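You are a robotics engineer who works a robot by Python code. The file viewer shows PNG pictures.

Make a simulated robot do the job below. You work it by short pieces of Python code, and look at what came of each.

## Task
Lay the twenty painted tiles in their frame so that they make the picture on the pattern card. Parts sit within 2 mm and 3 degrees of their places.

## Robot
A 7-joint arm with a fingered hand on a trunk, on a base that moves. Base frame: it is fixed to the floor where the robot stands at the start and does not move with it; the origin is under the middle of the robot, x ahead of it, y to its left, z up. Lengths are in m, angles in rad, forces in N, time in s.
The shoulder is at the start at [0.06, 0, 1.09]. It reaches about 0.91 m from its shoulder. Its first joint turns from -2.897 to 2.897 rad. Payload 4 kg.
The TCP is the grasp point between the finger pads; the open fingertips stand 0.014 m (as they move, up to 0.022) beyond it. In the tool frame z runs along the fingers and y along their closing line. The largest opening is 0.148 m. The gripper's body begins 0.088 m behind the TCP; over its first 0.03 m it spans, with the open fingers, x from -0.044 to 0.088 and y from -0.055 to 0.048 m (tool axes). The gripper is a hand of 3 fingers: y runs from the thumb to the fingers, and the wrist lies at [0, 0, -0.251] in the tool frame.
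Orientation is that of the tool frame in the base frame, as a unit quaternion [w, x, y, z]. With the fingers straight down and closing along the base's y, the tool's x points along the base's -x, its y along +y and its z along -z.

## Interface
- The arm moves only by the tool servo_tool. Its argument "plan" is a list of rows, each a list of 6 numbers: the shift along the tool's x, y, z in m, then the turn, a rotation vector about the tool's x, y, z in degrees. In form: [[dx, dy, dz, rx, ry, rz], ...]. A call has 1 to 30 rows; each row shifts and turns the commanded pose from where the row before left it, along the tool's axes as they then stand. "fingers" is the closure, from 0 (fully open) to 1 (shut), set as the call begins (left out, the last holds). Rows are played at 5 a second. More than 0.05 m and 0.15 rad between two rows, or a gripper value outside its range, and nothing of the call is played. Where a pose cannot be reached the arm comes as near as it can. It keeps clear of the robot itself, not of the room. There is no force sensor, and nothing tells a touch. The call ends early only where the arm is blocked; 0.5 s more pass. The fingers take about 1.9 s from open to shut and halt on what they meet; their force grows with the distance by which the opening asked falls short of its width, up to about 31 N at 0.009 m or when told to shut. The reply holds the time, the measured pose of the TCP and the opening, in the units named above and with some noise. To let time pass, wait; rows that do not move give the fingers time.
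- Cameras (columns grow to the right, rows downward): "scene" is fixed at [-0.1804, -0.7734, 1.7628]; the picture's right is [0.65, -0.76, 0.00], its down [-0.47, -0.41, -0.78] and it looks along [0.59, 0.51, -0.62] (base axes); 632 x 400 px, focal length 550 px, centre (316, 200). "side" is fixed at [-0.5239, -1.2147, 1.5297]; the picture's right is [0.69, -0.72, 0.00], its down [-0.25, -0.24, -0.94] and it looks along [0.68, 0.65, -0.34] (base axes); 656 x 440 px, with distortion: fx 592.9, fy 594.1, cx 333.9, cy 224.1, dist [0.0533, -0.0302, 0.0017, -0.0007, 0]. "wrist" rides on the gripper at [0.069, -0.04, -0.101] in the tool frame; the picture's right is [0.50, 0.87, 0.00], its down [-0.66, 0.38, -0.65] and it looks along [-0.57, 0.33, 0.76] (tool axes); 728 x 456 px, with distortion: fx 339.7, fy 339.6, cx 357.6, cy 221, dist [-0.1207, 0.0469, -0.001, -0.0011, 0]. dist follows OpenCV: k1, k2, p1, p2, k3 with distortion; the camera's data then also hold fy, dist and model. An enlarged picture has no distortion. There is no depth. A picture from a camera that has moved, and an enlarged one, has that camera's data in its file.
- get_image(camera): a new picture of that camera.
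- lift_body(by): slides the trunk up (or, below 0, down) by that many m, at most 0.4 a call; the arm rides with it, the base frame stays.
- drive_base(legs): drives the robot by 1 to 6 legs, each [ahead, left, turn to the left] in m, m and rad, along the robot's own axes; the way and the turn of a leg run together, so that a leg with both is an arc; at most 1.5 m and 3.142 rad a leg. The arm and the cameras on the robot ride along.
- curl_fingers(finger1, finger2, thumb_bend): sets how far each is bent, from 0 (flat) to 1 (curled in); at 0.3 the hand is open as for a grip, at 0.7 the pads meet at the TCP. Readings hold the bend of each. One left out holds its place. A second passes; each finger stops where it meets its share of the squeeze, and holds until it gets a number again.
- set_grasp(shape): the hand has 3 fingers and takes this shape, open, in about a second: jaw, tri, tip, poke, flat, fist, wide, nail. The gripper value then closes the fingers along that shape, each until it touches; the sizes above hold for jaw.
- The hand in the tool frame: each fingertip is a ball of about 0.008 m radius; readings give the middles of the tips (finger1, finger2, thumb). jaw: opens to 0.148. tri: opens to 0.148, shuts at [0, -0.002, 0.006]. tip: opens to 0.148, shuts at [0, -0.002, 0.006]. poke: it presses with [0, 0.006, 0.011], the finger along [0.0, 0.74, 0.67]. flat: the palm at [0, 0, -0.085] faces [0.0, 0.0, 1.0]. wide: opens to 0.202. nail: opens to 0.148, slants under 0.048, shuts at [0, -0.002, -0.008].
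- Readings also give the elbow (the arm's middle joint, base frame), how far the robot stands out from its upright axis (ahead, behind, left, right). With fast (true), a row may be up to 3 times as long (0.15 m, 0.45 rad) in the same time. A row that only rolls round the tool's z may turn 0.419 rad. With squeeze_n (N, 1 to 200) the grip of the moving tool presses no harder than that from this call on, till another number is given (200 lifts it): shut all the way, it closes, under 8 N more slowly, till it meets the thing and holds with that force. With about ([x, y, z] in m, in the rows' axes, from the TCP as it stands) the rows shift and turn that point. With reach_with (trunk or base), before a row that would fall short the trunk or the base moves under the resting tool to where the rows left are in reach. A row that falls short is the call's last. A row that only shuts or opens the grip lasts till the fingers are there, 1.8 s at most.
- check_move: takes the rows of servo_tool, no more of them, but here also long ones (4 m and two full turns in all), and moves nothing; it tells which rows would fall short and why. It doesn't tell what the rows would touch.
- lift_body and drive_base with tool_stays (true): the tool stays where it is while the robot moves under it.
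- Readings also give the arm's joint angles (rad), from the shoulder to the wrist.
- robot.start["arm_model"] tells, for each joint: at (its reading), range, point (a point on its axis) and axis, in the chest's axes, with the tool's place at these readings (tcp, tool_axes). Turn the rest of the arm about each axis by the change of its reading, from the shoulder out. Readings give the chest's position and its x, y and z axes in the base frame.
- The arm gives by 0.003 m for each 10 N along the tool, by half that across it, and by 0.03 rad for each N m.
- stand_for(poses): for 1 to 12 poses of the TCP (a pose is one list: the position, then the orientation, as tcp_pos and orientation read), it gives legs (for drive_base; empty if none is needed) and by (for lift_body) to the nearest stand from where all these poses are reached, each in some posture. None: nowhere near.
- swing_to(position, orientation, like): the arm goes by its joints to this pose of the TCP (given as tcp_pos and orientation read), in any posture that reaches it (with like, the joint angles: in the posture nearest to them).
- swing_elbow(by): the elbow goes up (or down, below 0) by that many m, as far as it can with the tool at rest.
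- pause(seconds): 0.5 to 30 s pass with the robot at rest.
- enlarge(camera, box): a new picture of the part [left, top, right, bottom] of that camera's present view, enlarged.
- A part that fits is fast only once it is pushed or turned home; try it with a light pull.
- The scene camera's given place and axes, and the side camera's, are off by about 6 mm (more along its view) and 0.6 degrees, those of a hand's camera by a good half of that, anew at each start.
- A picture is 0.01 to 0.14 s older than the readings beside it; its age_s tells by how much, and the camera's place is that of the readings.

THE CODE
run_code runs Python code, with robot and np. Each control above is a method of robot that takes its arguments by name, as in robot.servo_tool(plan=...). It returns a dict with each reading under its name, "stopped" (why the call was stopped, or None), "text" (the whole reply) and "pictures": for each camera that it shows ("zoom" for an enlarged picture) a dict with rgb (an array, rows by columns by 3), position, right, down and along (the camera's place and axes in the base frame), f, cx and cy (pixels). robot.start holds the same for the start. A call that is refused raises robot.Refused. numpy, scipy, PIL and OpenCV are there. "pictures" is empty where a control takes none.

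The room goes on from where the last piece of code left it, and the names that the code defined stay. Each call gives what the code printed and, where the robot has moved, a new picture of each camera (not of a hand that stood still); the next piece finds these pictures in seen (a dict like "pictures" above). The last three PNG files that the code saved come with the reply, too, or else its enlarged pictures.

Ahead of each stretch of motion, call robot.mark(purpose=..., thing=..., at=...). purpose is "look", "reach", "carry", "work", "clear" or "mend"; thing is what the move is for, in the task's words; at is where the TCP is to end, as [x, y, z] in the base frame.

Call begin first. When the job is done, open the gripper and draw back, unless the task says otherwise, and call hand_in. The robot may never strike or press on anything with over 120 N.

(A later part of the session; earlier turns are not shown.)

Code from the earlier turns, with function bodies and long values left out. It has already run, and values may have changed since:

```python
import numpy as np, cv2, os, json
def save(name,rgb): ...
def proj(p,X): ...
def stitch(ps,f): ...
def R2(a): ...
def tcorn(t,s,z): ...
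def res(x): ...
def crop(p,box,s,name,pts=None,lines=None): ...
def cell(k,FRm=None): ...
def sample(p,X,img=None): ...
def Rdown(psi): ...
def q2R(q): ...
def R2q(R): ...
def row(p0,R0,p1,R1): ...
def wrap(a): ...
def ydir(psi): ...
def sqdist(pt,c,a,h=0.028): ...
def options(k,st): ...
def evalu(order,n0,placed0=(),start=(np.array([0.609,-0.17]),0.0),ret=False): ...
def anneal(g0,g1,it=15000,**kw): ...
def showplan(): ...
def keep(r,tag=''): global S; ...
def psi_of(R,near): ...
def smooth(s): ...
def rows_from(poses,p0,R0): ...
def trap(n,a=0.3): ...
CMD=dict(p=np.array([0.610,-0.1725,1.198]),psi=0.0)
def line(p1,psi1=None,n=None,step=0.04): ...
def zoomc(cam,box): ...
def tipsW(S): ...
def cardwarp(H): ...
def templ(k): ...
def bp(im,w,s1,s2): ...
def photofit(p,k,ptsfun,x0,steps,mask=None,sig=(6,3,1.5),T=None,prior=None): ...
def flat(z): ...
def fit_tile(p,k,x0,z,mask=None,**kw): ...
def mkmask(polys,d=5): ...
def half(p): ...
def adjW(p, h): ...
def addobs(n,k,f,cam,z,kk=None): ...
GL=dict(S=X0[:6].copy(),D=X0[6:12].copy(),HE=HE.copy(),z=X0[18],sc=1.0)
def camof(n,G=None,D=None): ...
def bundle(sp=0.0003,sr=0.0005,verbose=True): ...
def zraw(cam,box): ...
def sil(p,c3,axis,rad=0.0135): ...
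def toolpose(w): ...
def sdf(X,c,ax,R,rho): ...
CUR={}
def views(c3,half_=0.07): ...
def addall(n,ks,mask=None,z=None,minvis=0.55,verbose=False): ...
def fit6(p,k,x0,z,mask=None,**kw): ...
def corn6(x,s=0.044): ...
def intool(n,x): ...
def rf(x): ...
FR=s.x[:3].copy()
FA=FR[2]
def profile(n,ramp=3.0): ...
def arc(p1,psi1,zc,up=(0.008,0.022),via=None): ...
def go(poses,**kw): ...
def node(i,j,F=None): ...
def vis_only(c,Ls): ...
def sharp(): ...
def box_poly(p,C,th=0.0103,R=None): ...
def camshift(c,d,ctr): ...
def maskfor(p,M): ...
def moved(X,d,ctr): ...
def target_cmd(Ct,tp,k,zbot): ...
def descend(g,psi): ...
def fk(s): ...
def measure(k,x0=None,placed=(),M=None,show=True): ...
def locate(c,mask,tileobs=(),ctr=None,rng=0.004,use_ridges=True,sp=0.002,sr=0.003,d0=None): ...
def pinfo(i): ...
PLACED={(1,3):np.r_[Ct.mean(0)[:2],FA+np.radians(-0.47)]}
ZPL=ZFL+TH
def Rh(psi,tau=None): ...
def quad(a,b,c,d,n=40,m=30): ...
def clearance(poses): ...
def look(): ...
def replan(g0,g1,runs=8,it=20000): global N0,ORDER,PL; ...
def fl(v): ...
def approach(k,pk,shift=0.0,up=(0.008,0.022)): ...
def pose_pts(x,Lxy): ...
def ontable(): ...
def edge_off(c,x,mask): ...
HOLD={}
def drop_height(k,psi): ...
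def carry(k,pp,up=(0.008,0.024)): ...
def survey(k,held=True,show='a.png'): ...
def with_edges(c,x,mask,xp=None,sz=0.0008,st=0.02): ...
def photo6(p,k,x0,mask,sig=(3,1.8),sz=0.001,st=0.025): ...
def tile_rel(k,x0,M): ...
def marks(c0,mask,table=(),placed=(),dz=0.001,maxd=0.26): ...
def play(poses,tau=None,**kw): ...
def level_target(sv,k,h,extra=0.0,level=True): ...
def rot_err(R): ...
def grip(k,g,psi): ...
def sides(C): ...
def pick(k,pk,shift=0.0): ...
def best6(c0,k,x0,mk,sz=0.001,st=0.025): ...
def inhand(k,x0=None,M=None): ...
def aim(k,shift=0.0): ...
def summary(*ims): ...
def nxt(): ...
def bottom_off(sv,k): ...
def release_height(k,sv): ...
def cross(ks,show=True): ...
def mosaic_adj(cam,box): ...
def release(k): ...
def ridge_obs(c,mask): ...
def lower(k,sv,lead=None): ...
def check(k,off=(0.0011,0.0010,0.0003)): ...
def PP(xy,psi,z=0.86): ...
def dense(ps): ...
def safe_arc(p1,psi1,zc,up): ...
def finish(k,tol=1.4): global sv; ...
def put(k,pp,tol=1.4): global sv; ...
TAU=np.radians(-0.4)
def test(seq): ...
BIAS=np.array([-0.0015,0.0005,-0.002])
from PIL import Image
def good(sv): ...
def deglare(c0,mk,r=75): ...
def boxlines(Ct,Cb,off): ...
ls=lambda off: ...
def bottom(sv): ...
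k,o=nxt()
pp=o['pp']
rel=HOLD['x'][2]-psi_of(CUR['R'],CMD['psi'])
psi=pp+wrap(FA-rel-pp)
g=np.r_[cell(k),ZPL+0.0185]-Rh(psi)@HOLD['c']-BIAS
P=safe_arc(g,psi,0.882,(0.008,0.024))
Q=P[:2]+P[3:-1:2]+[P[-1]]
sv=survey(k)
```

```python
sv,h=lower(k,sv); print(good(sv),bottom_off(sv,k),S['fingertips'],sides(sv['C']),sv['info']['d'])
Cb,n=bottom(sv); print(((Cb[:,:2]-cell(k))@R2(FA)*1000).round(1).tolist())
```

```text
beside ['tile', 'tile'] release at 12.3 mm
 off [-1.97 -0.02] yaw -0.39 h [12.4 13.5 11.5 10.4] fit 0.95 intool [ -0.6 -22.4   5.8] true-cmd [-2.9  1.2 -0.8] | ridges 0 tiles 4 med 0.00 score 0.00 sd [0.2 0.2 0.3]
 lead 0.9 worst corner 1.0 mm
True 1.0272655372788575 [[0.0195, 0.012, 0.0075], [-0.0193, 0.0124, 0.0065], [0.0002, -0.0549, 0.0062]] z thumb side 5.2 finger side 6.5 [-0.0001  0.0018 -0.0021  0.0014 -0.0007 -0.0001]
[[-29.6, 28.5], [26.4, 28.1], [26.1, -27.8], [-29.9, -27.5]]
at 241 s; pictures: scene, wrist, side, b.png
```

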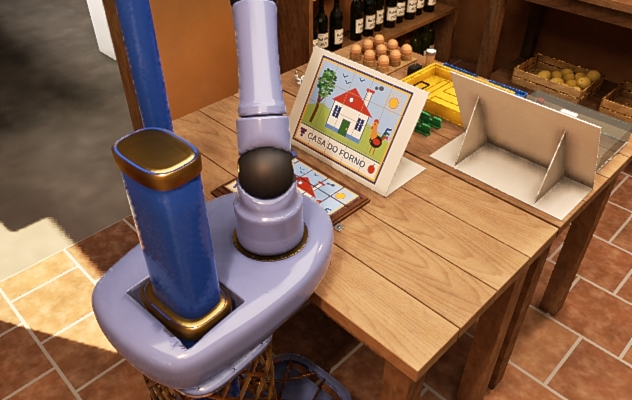

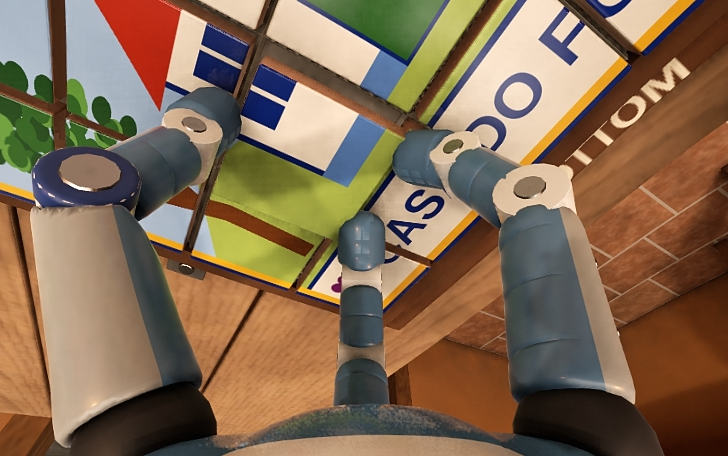

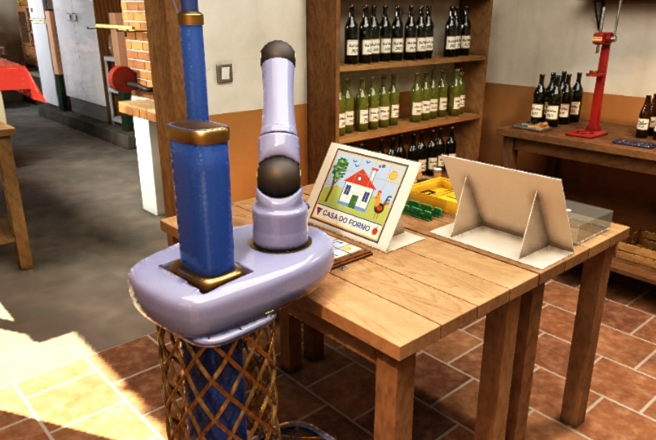

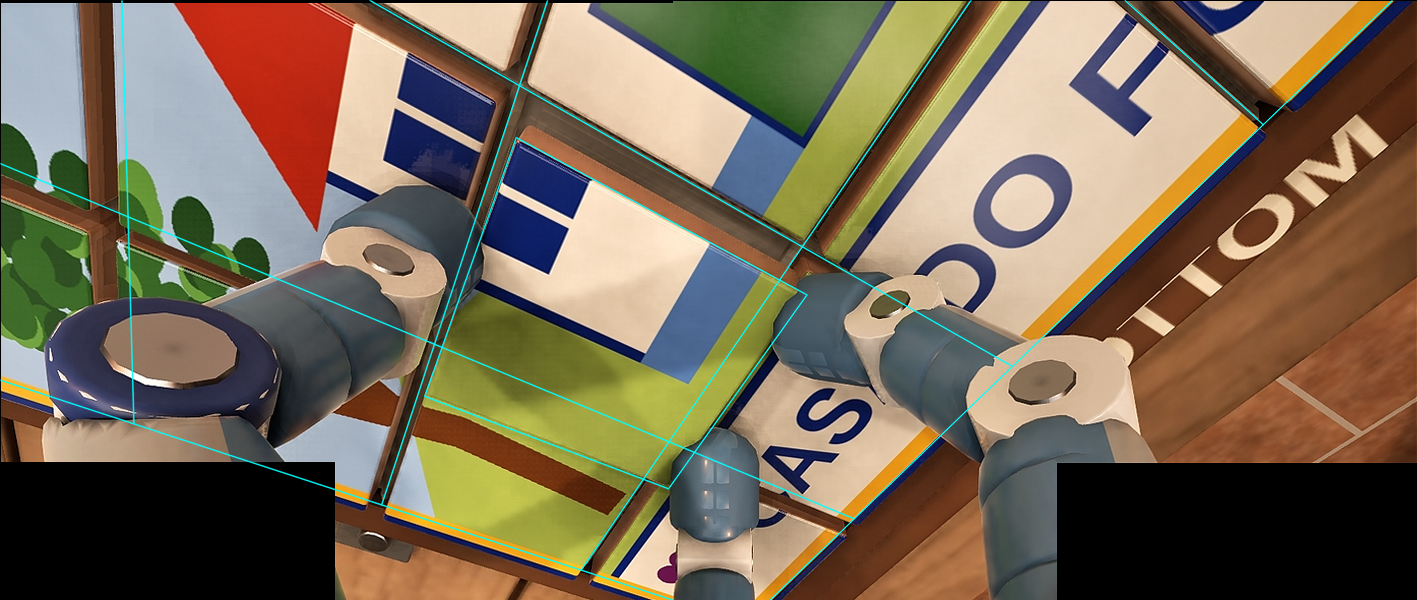

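```python
d=R2(FA)@np.array([0.0011,-0.0001]); g=CMD['p']+np.r_[d,0]
play([(g,CMD['psi']+np.radians(0.3))],tau=CMD['tau'])
sv=survey(k,show='b.png'); Cb,n=bottom(sv); print(((Cb[:,:2]-cell(k))@R2(FA)*1000).round(1).tolist(),bottom_off(sv,k),S['fingertips'])
if bottom_off(sv,k)<0.9 and good(sv): sv,ok=release(k)
```

```text
off [-0.76 -0.12] yaw 0.18 h [12.6 14.5 12.9 11. ] fit 0.96 intool [ -0.4 -22.    5.4] true-cmd [-2.4  1.2 -0.5] | ridges 0 tiles 5 med 0.00 score 0.00 sd [0.2 0.1 0.2]
[[-28.5, 28.1], [27.5, 28.2], [27.7, -27.7], [-28.3, -27.9]] 0.6289180164388639 [[0.0195, 0.012, 0.0075], [-0.0181, 0.0116, 0.006], [0.0003, -0.0546, 0.0055]]
release 242.9 [0.6, 0.6, 0.42] [[23.0, 13.2, 6.0], [-23.5, 13.8, 5.4], [-0.4, -64.4, 5.5]]
 off [ 0.18 -0.47] yaw -0.51 h [0.7 0.6 0.2 0.3] fit 0.97 intool [ -0.  -23.1  17.9] true-cmd [-2.5  1.2 -0.3] | ridges 0 tiles 5 med 0.00 score 0.00 sd [0.2 0.1 0.2]
SEATED
at 243 s; pictures: scene, wrist, side, b.png, c.png
```

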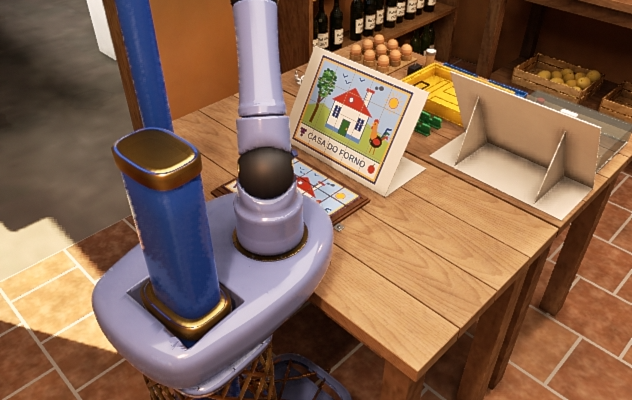

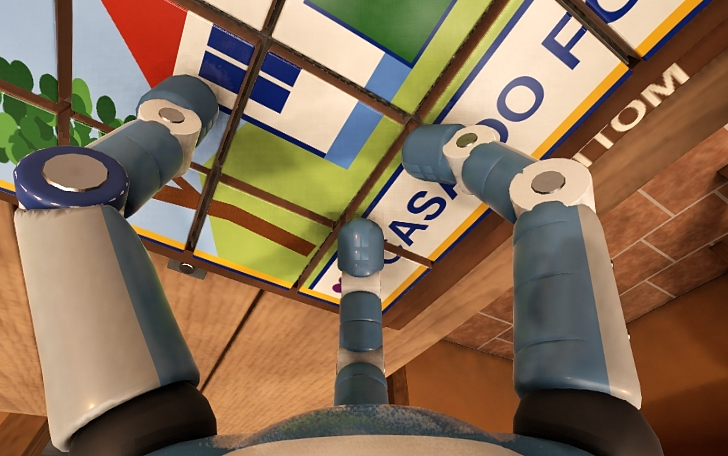

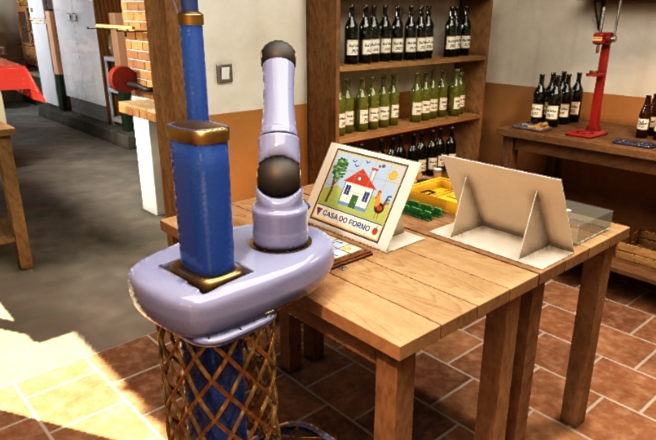

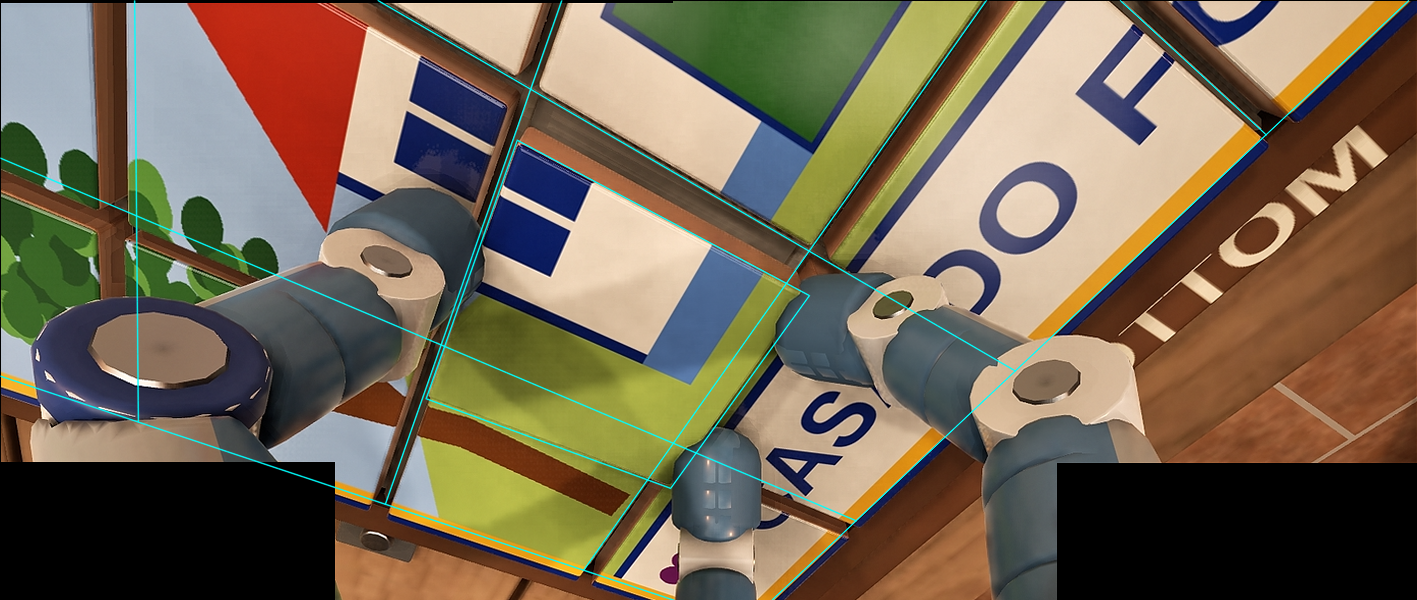

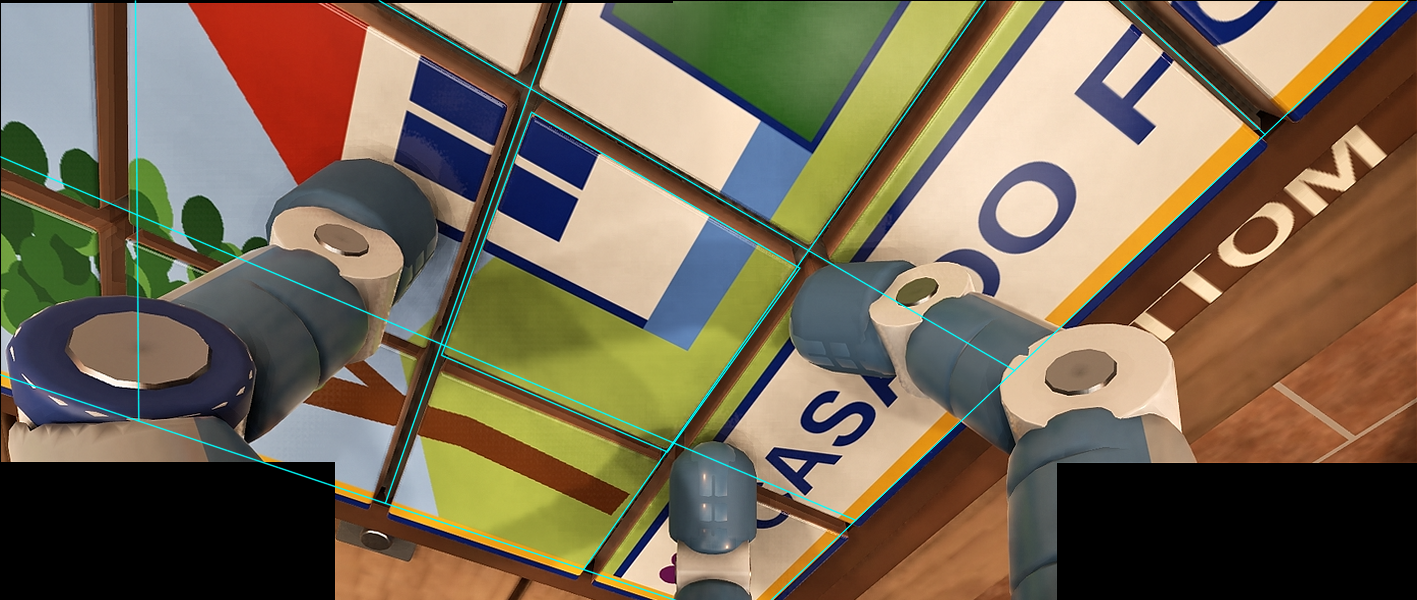

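```python
print(len(PLACED))
cam=np.array([0.069,-0.04,-0.101]); rt=np.array([0.5,0.866,0]); al=np.array([-0.57,0.33,0.76]); al/=np.linalg.norm(al); dn=np.cross(al,rt)
def wview(p,psi,X):
    R=Rh(psi); q=(X-p)@R-cam; return np.c_[357.6+339.7*(q@rt)/(q@al),221+339.6*(q@dn)/(q@al)]
FC=np.array([np.r_[FR[:2]+R2(FA)@[a*0.12,b*0.15],ZPL] for a,b in((1,1),(1,-1),(-1,-1),(-1,1))])
print('tips open',wview(np.zeros(3),0,np.array([[0.071,0.041,0.006],[-0.071,0.041,0.006],[0,-0.082,0.006]])@Rh(0).T).round())
for p_,a_ in (([0.68,-0.04,1.03],85),([0.69,-0.08,1.05],70),([0.68,-0.10,1.05],60),([0.67,-0.08,1.08],60),([0.66,-0.06,1.06],60)):
    p_=np.array(p_); a=np.radians(a_)
    rows=rows_from([(CMD['p']+[0,0,0.06],Rh(CMD['psi'])),(p_,Rh(a))],CMD['p'],Rh(CMD['psi'],CMD['tau']))
    print(p_,a_,wview(p_,a,FC).round().tolist(),'%.3f'%clearance([(p_,a)]),robot.check_move(plan=rows)['text'].split('\n')[0])
Image.fromarray(robot.start['pictures']['wrist']['rgb']).save('a.png')
```

```text
20
tips open [[585.  91.]
 [358. 316.]
 [131.  91.]]
[ 0.68 -0.04  1.03] 85 [[173.0, 215.0], [259.0, -111.0], [533.0, 82.0], [359.0, 280.0]] 0.170 every row is in reach
[ 0.69 -0.08  1.05] 70 [[242.0, 256.0], [253.0, -1.0], [527.0, 76.0], [411.0, 283.0]] 0.171 every row is in reach
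[ 0.68 -0.1   1.05] 60 [[275.0, 276.0], [243.0, 47.0], [520.0, 68.0], [441.0, 283.0]] 0.182 every row is in reach
[ 0.67 -0.08  1.08] 60 [[269.0, 251.0], [235.0, 13.0], [504.0, 35.0], [432.0, 259.0]] 0.207 every row is in reach
[ 0.66 -0.06  1.06] 60 [[257.0, 252.0], [210.0, -12.0], [506.0, 13.0], [430.0, 260.0]] 0.207 every row is in reach
at 243 s; pictures: scene, wrist, side, a.png
```

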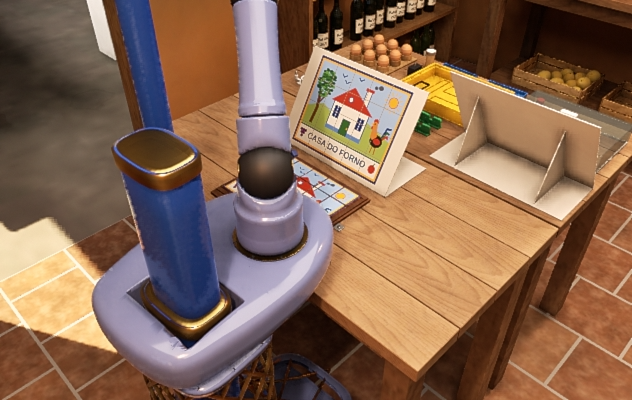

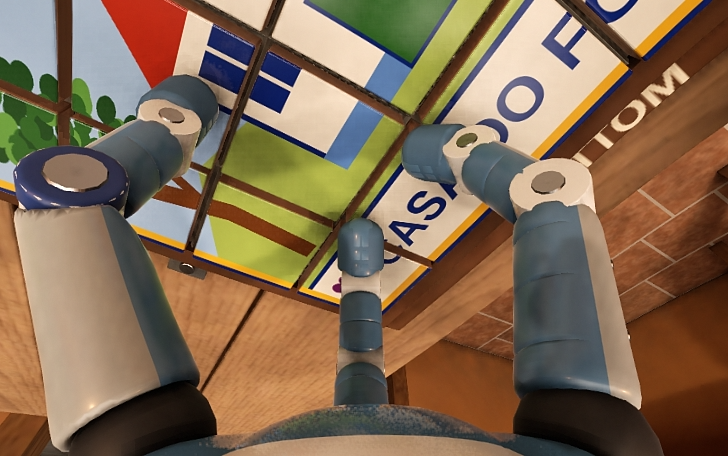

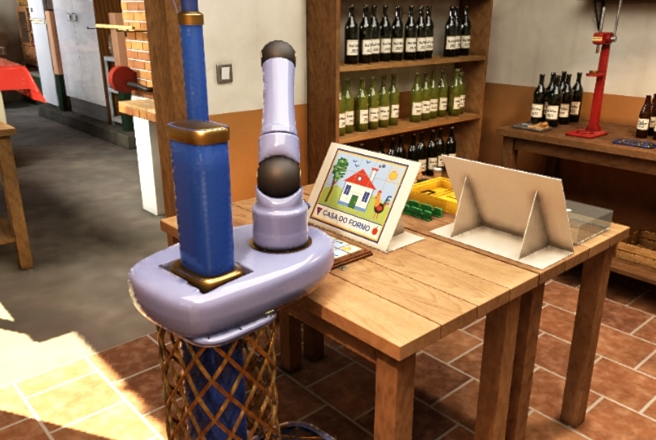

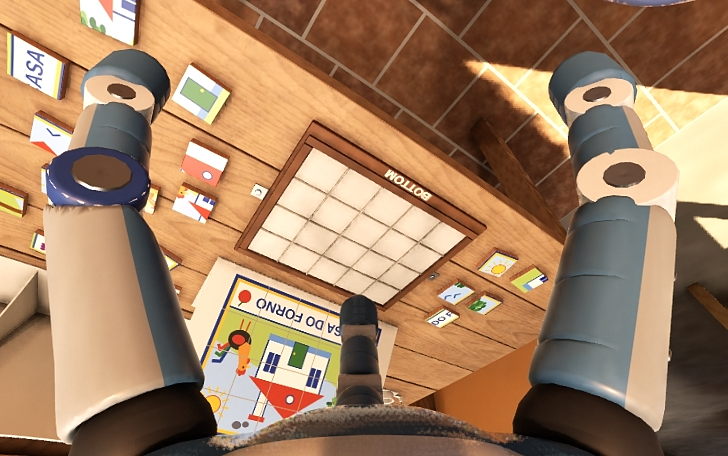

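```python
pe=np.array([0.68,-0.10,1.05]); ae=np.radians(60)
robot.mark(purpose='clear',thing='the finished tile picture',at=fl(pe))
p0=CMD['p'].copy(); a0=CMD['psi']
play([(p0+[0,0,0.010],a0),(p0+[0,0,0.032],a0)])
p1=CMD['p'].copy(); c_=np.array([0.665,0.08,1.0]); s=profile(10)
P=[((1-u)**2*p1+2*u*(1-u)*c_+u*u*pe,a0+(ae-a0)*u) for u in s]
print([round(float(np.hypot(p[0]-0.405,p[1]+0.138)),3) for p,a in P],max(np.linalg.norm(np.diff([p1]+[p for p,a in P],axis=0),axis=1)))
r=play(P,fingers=0)
print(r['text'])
```

```text
[0.335, 0.333, 0.328, 0.321, 0.312, 0.301, 0.291, 0.282, 0.278, 0.278] 0.04100208268448685
t 246.2 rows 10 q [-0.304, -0.093, -0.173, 2.368, -0.01, 0.867, -2.484] trunk 0.01 card clearance 0.164
time_s: 246.2
tcp_pos: [0.6778, -0.1033, 1.0507]
orientation: [0.0, -0.5, 0.866, 0.003]
width: 0.148
shape: jaw
bend: [0.3, 0.29, 0.3]
fingertips: [[0.0711, 0.0411, 0.0062], [-0.0725, 0.0412, 0.0059], [-0.0002, -0.0818, 0.006]]
joint angles: [-0.304, -0.093, -0.173, 2.368, -0.01, 0.867, -2.484]
elbow: [0.4112, -0.1428, 1.4815]
joints allow a turn about the tool's z of: [5.411, -0.524]
trunk travel left (down, up): [-0.58, 0.01]
robot x, y, heading: [0.3448, -0.1343, -0.001]
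stands out: [0.415, 0.353, 0.323, 0.322]
chest position: [0.3456, -0.1381, 1.1446]
chest axes: [[1.0, -0.0041, 0.0], [0.0041, 1.0, 0.0], [0.0, 0.0, 1.0]]
at 246 s; pictures: scene, wrist, side
```

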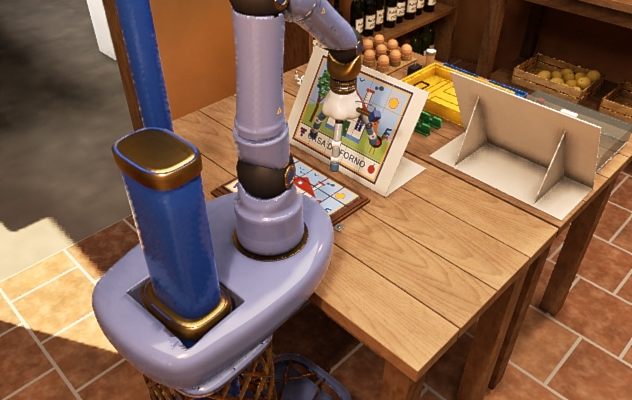

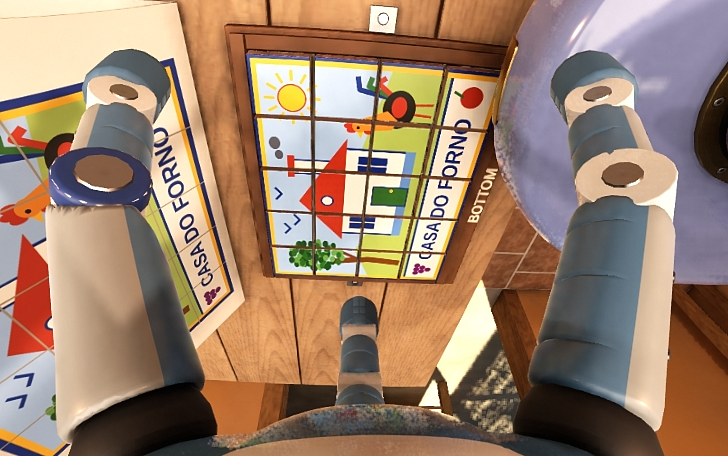

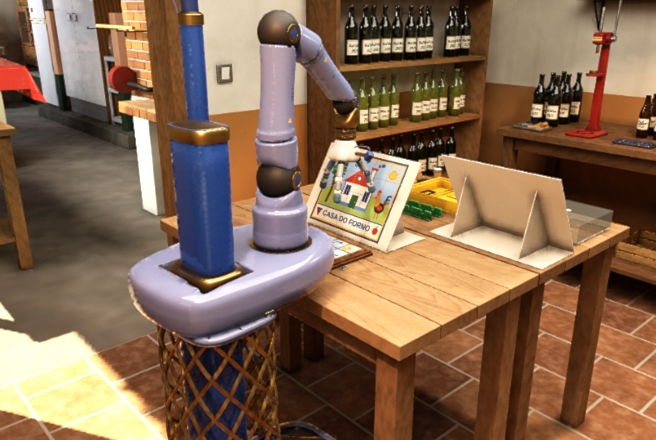

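```python
look()
boxes=[[l,t,l+170,t+106] for t in (30,110,190) for l in (225,355)]
ps=[robot.enlarge(camera='wrist',box=b)['pictures']['zoom'] for b in boxes]
pic=stitch(ps,1400); cF=adjW(pic,GL['HE']); print(cF['rgb'].shape)
res=0.00025; u=np.arange(-0.175,0.175,res); v=np.arange(-0.145,0.145,res); U,V=np.meshgrid(u,v)
XY=FR[:2]+np.stack([-V,-U],-1)@R2(FA).T; X=np.concatenate([XY,np.full(U.shape+(1,),ZPL)],-1)
top=sample(cF,X,cF['rgb'].astype(np.float32)).clip(0,255).astype(np.uint8); save('a.png',top)
Tm=np.vstack([np.hstack([cv2.resize(np.array(templ((i,j)),np.float32),(200,200)) for j in range(5)]) for i in range(4)]); print(Tm.min(),Tm.max())
save('b.png',Tm.clip(0,255).astype(np.uint8))
```

```text
(1154, 1333, 3)
0.03089997 254.97302
at 246 s; pictures: a.png, b.png
```

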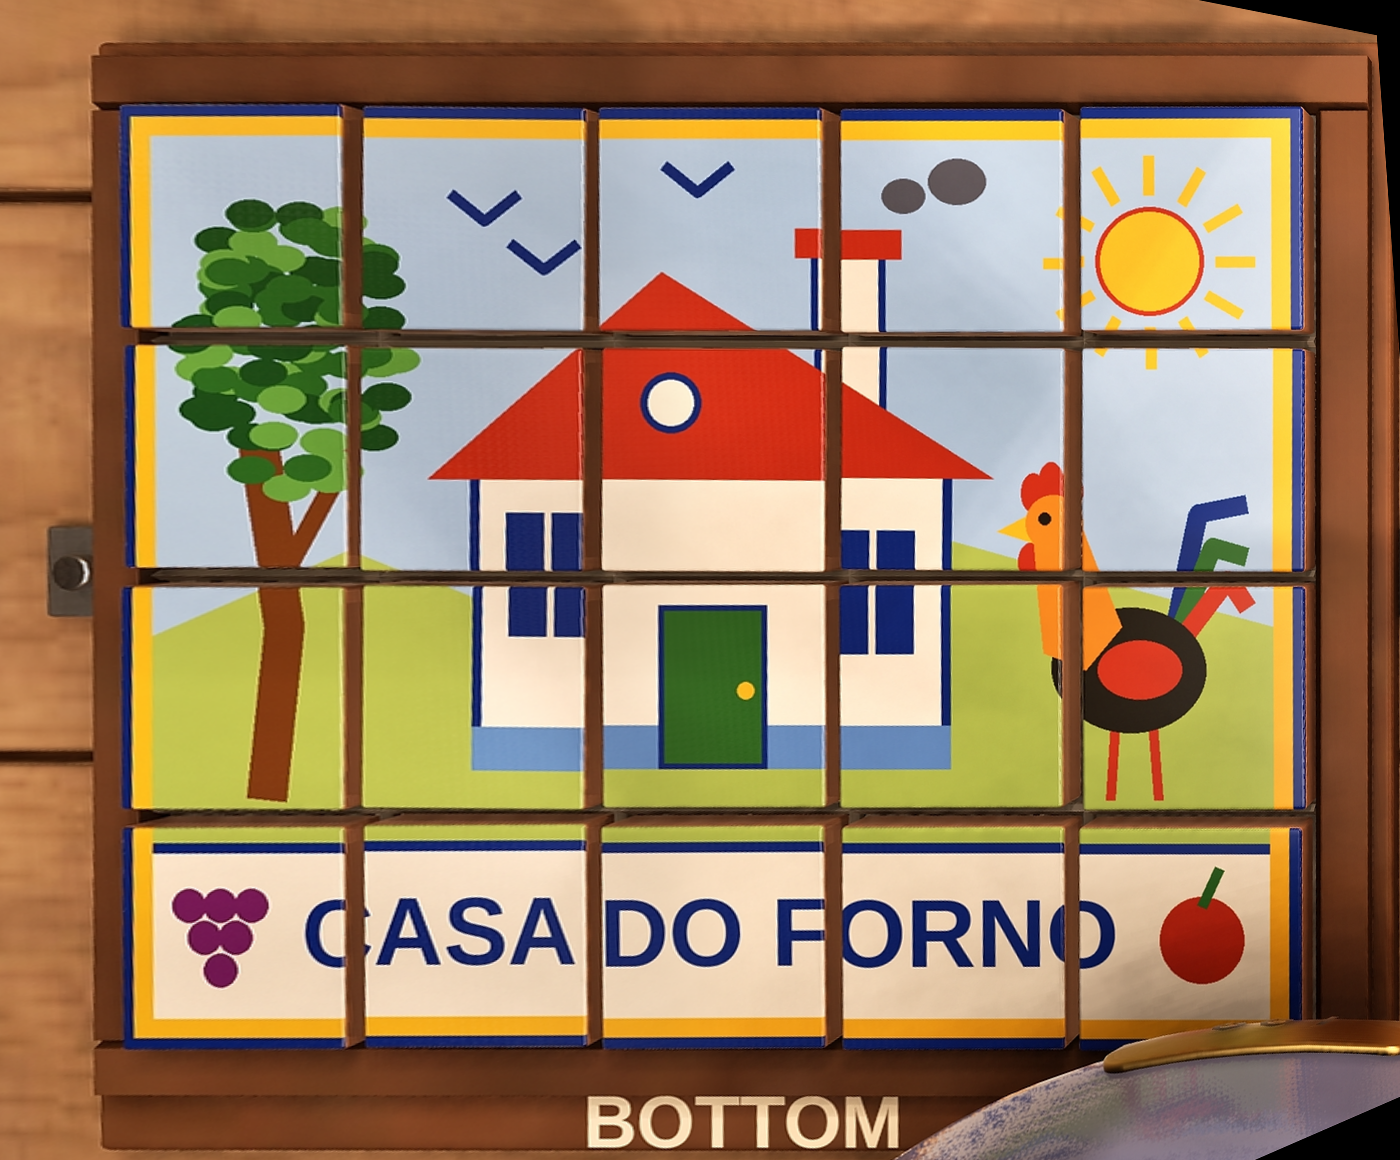

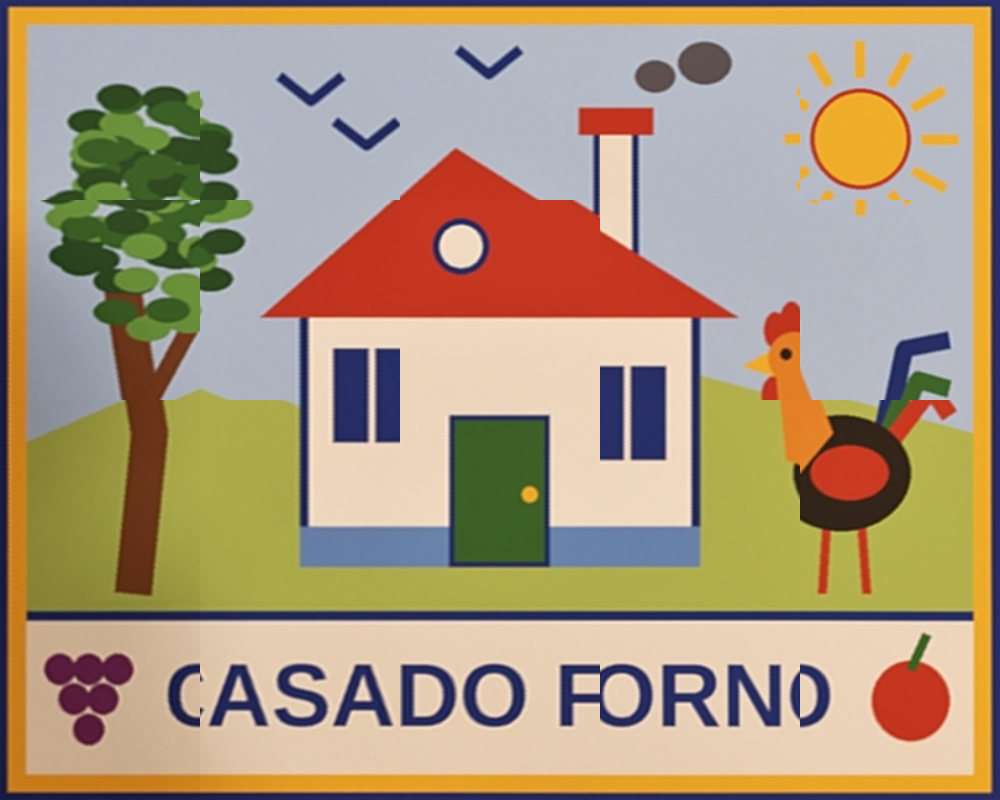

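```python
keys=[(i,j) for i in range(4) for j in range(5)]
mk=np.ones(cF['rgb'].shape[:2],np.uint8)
hid=np.array([np.r_[FR[:2]+R2(FA)@[a,b],ZPL] for a,b in((-0.106,-0.09),(-0.106,-0.2),(-0.2,-0.2),(-0.2,-0.09))]); cv2.fillPoly(mk,[proj(cF,hid).astype(np.int32)],0)
F={kk:fit_tile(cF,kk,np.r_[cell(kk)+R2(FA)@[0.001,0],FA],ZPL,mk) for kk in keys}
obs=[(tcorn(np.r_[cell(kk),FA],0.044,ZPL),proj(cF,tcorn(F[kk]['x'],0.044,ZPL)),0.0006) for kk in keys]
c1,info=locate(cF,mk,obs,ctr=CUR['p'],use_ridges=False); print('camera shift',info['d'])
worst=0;wy=0
for i in range(4):
    s=''
    for j in range(5):
        kk=(i,j); f=fit_tile(c1,kk,np.r_[cell(kk),FA],ZPL,mk); off=(f['x'][:2]-cell(kk))@R2(FA)*1000; ya=np.degrees(wrap(f['x'][2]-FA))
        worst=max(worst,np.linalg.norm(off)); wy=max(wy,abs(ya)); s+='(%+.1f,%+.1f) %+.1f° f%.2f | '%(off[0],off[1],ya,f['fit'])
    print(s)
print('worst offset %.2f mm, worst turn %.2f deg'%(worst,wy))
va,vb=views(np.r_[FR[:2]+[0.04,-0.05],ZPL],0.13); _=crop(va,(0,0,632,400),2,'a.png'); _=crop(vb,(0,0,656,440),2,'b.png')
n1=robot.get_image(camera='side')['pictures']['side']['rgb']; n2=robot.get_image(camera='scene')['pictures']['scene']['rgb']
s1=robot.start['pictures']['side']['rgb']; s2=robot.start['pictures']['scene']['rgb']
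save('c.png',np.vstack([np.hstack([s1[:,:632],n1[:,:632]]),np.hstack([s2,n2])]))
```

```text
camera shift [ 0.0007  0.0029  0.0005 -0.0008  0.0029  0.0014]
(+0.4,+0.5) +0.1° f0.98 | (-0.2,-0.1) -0.5° f0.99 | (-0.2,+0.6) +0.1° f0.99 | (-0.5,+0.1) +0.1° f0.99 | (+0.2,+0.0) +0.2° f0.98 | 
(+0.4,-0.6) +0.1° f0.98 | (-0.4,+0.5) -0.2° f0.98 | (-0.4,-0.2) -0.2° f0.99 | (+0.0,+0.0) -0.4° f0.99 | (-0.2,-0.4) -0.0° f0.98 | 
(-0.1,+0.3) -0.1° f0.97 | (+0.1,+0.0) -0.4° f0.98 | (+0.6,-0.3) +0.1° f0.98 | (+0.5,+0.4) +0.2° f0.99 | (+0.1,-0.6) +0.2° f0.98 | 
(-0.2,+0.0) +0.2° f0.98 | (+0.4,-0.4) +0.3° f0.99 | (+0.1,-0.0) +0.4° f0.99 | (+0.0,-0.2) +0.2° f0.98 | (-0.2,+0.3) +0.1° f0.98 | 
worst offset 0.73 mm, worst turn 0.45 deg
at 246 s; pictures: a.png, b.png, c.png
```

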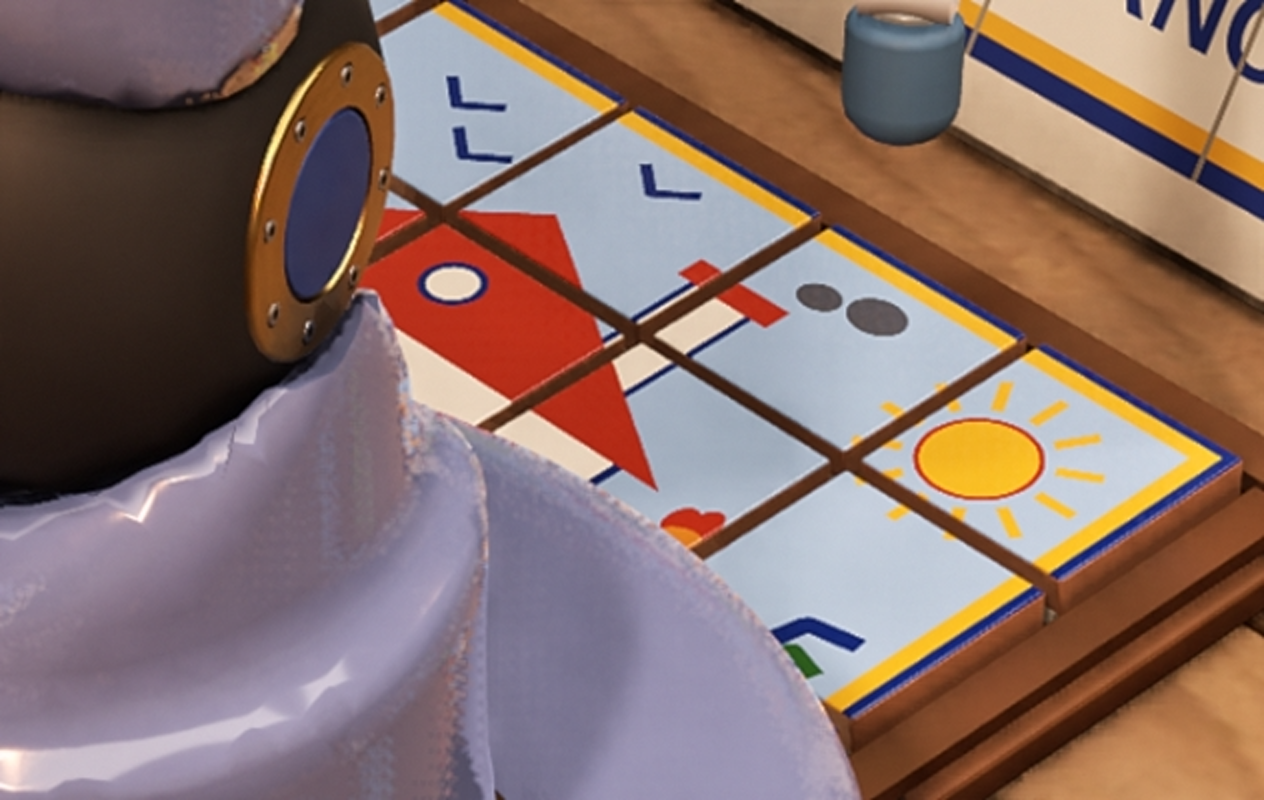

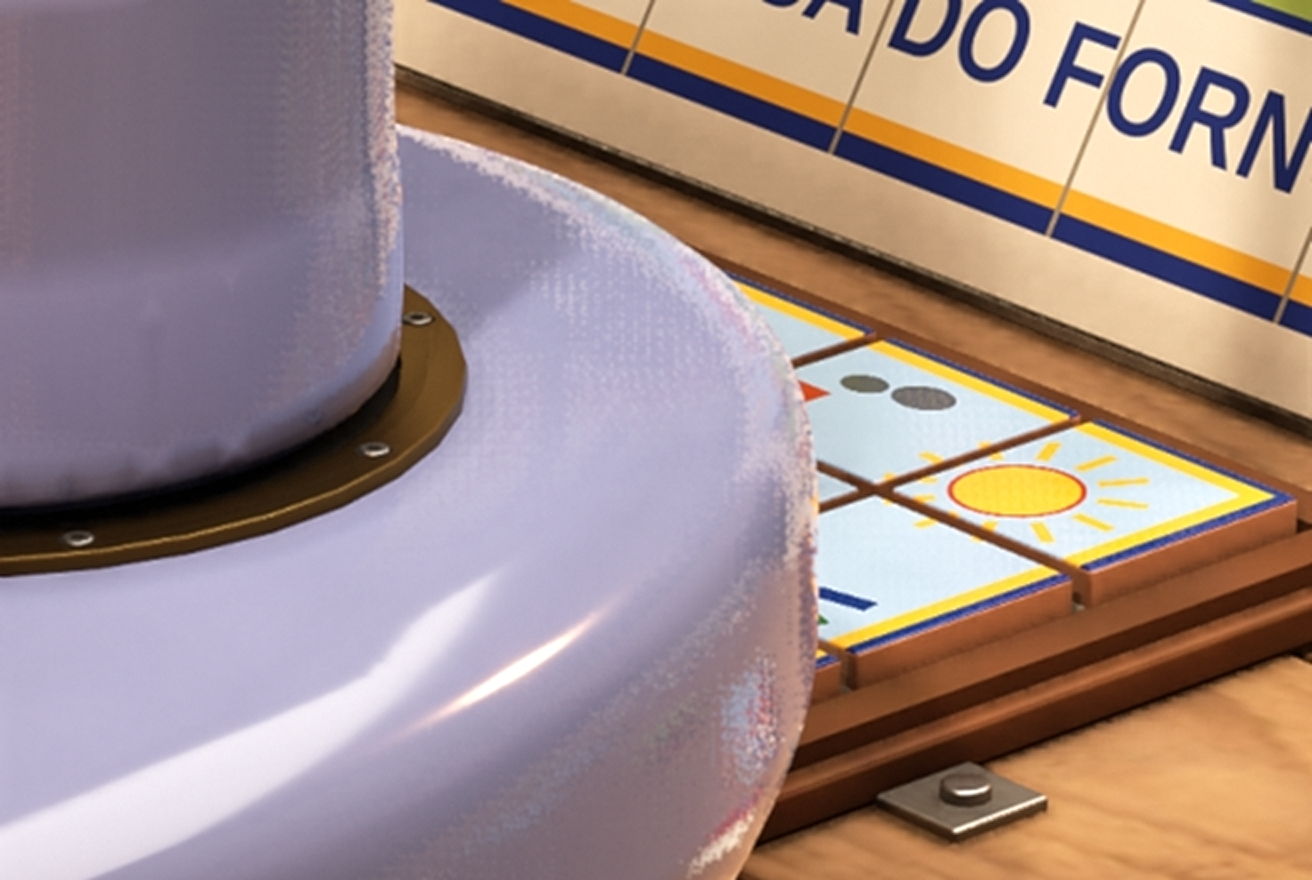

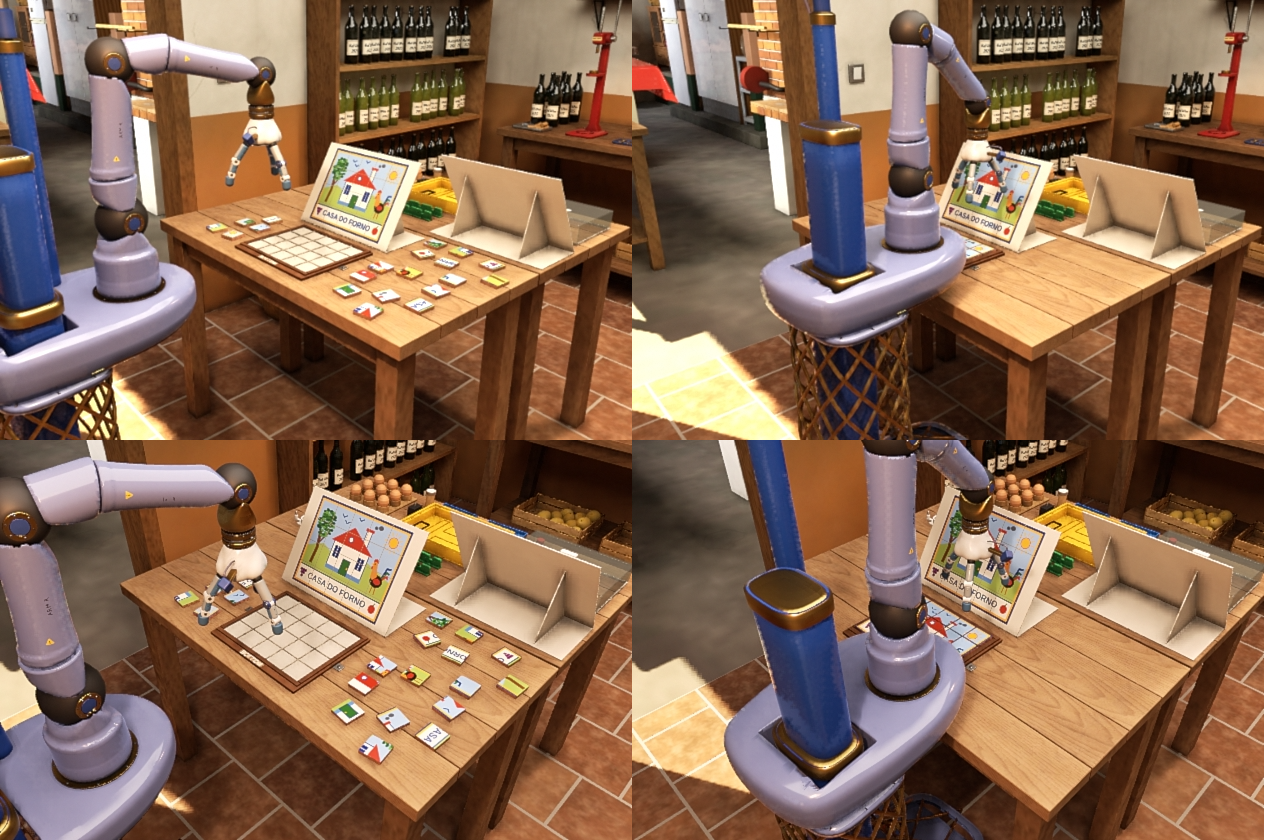

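Request:
hand_in()

```text
Handed in.
```

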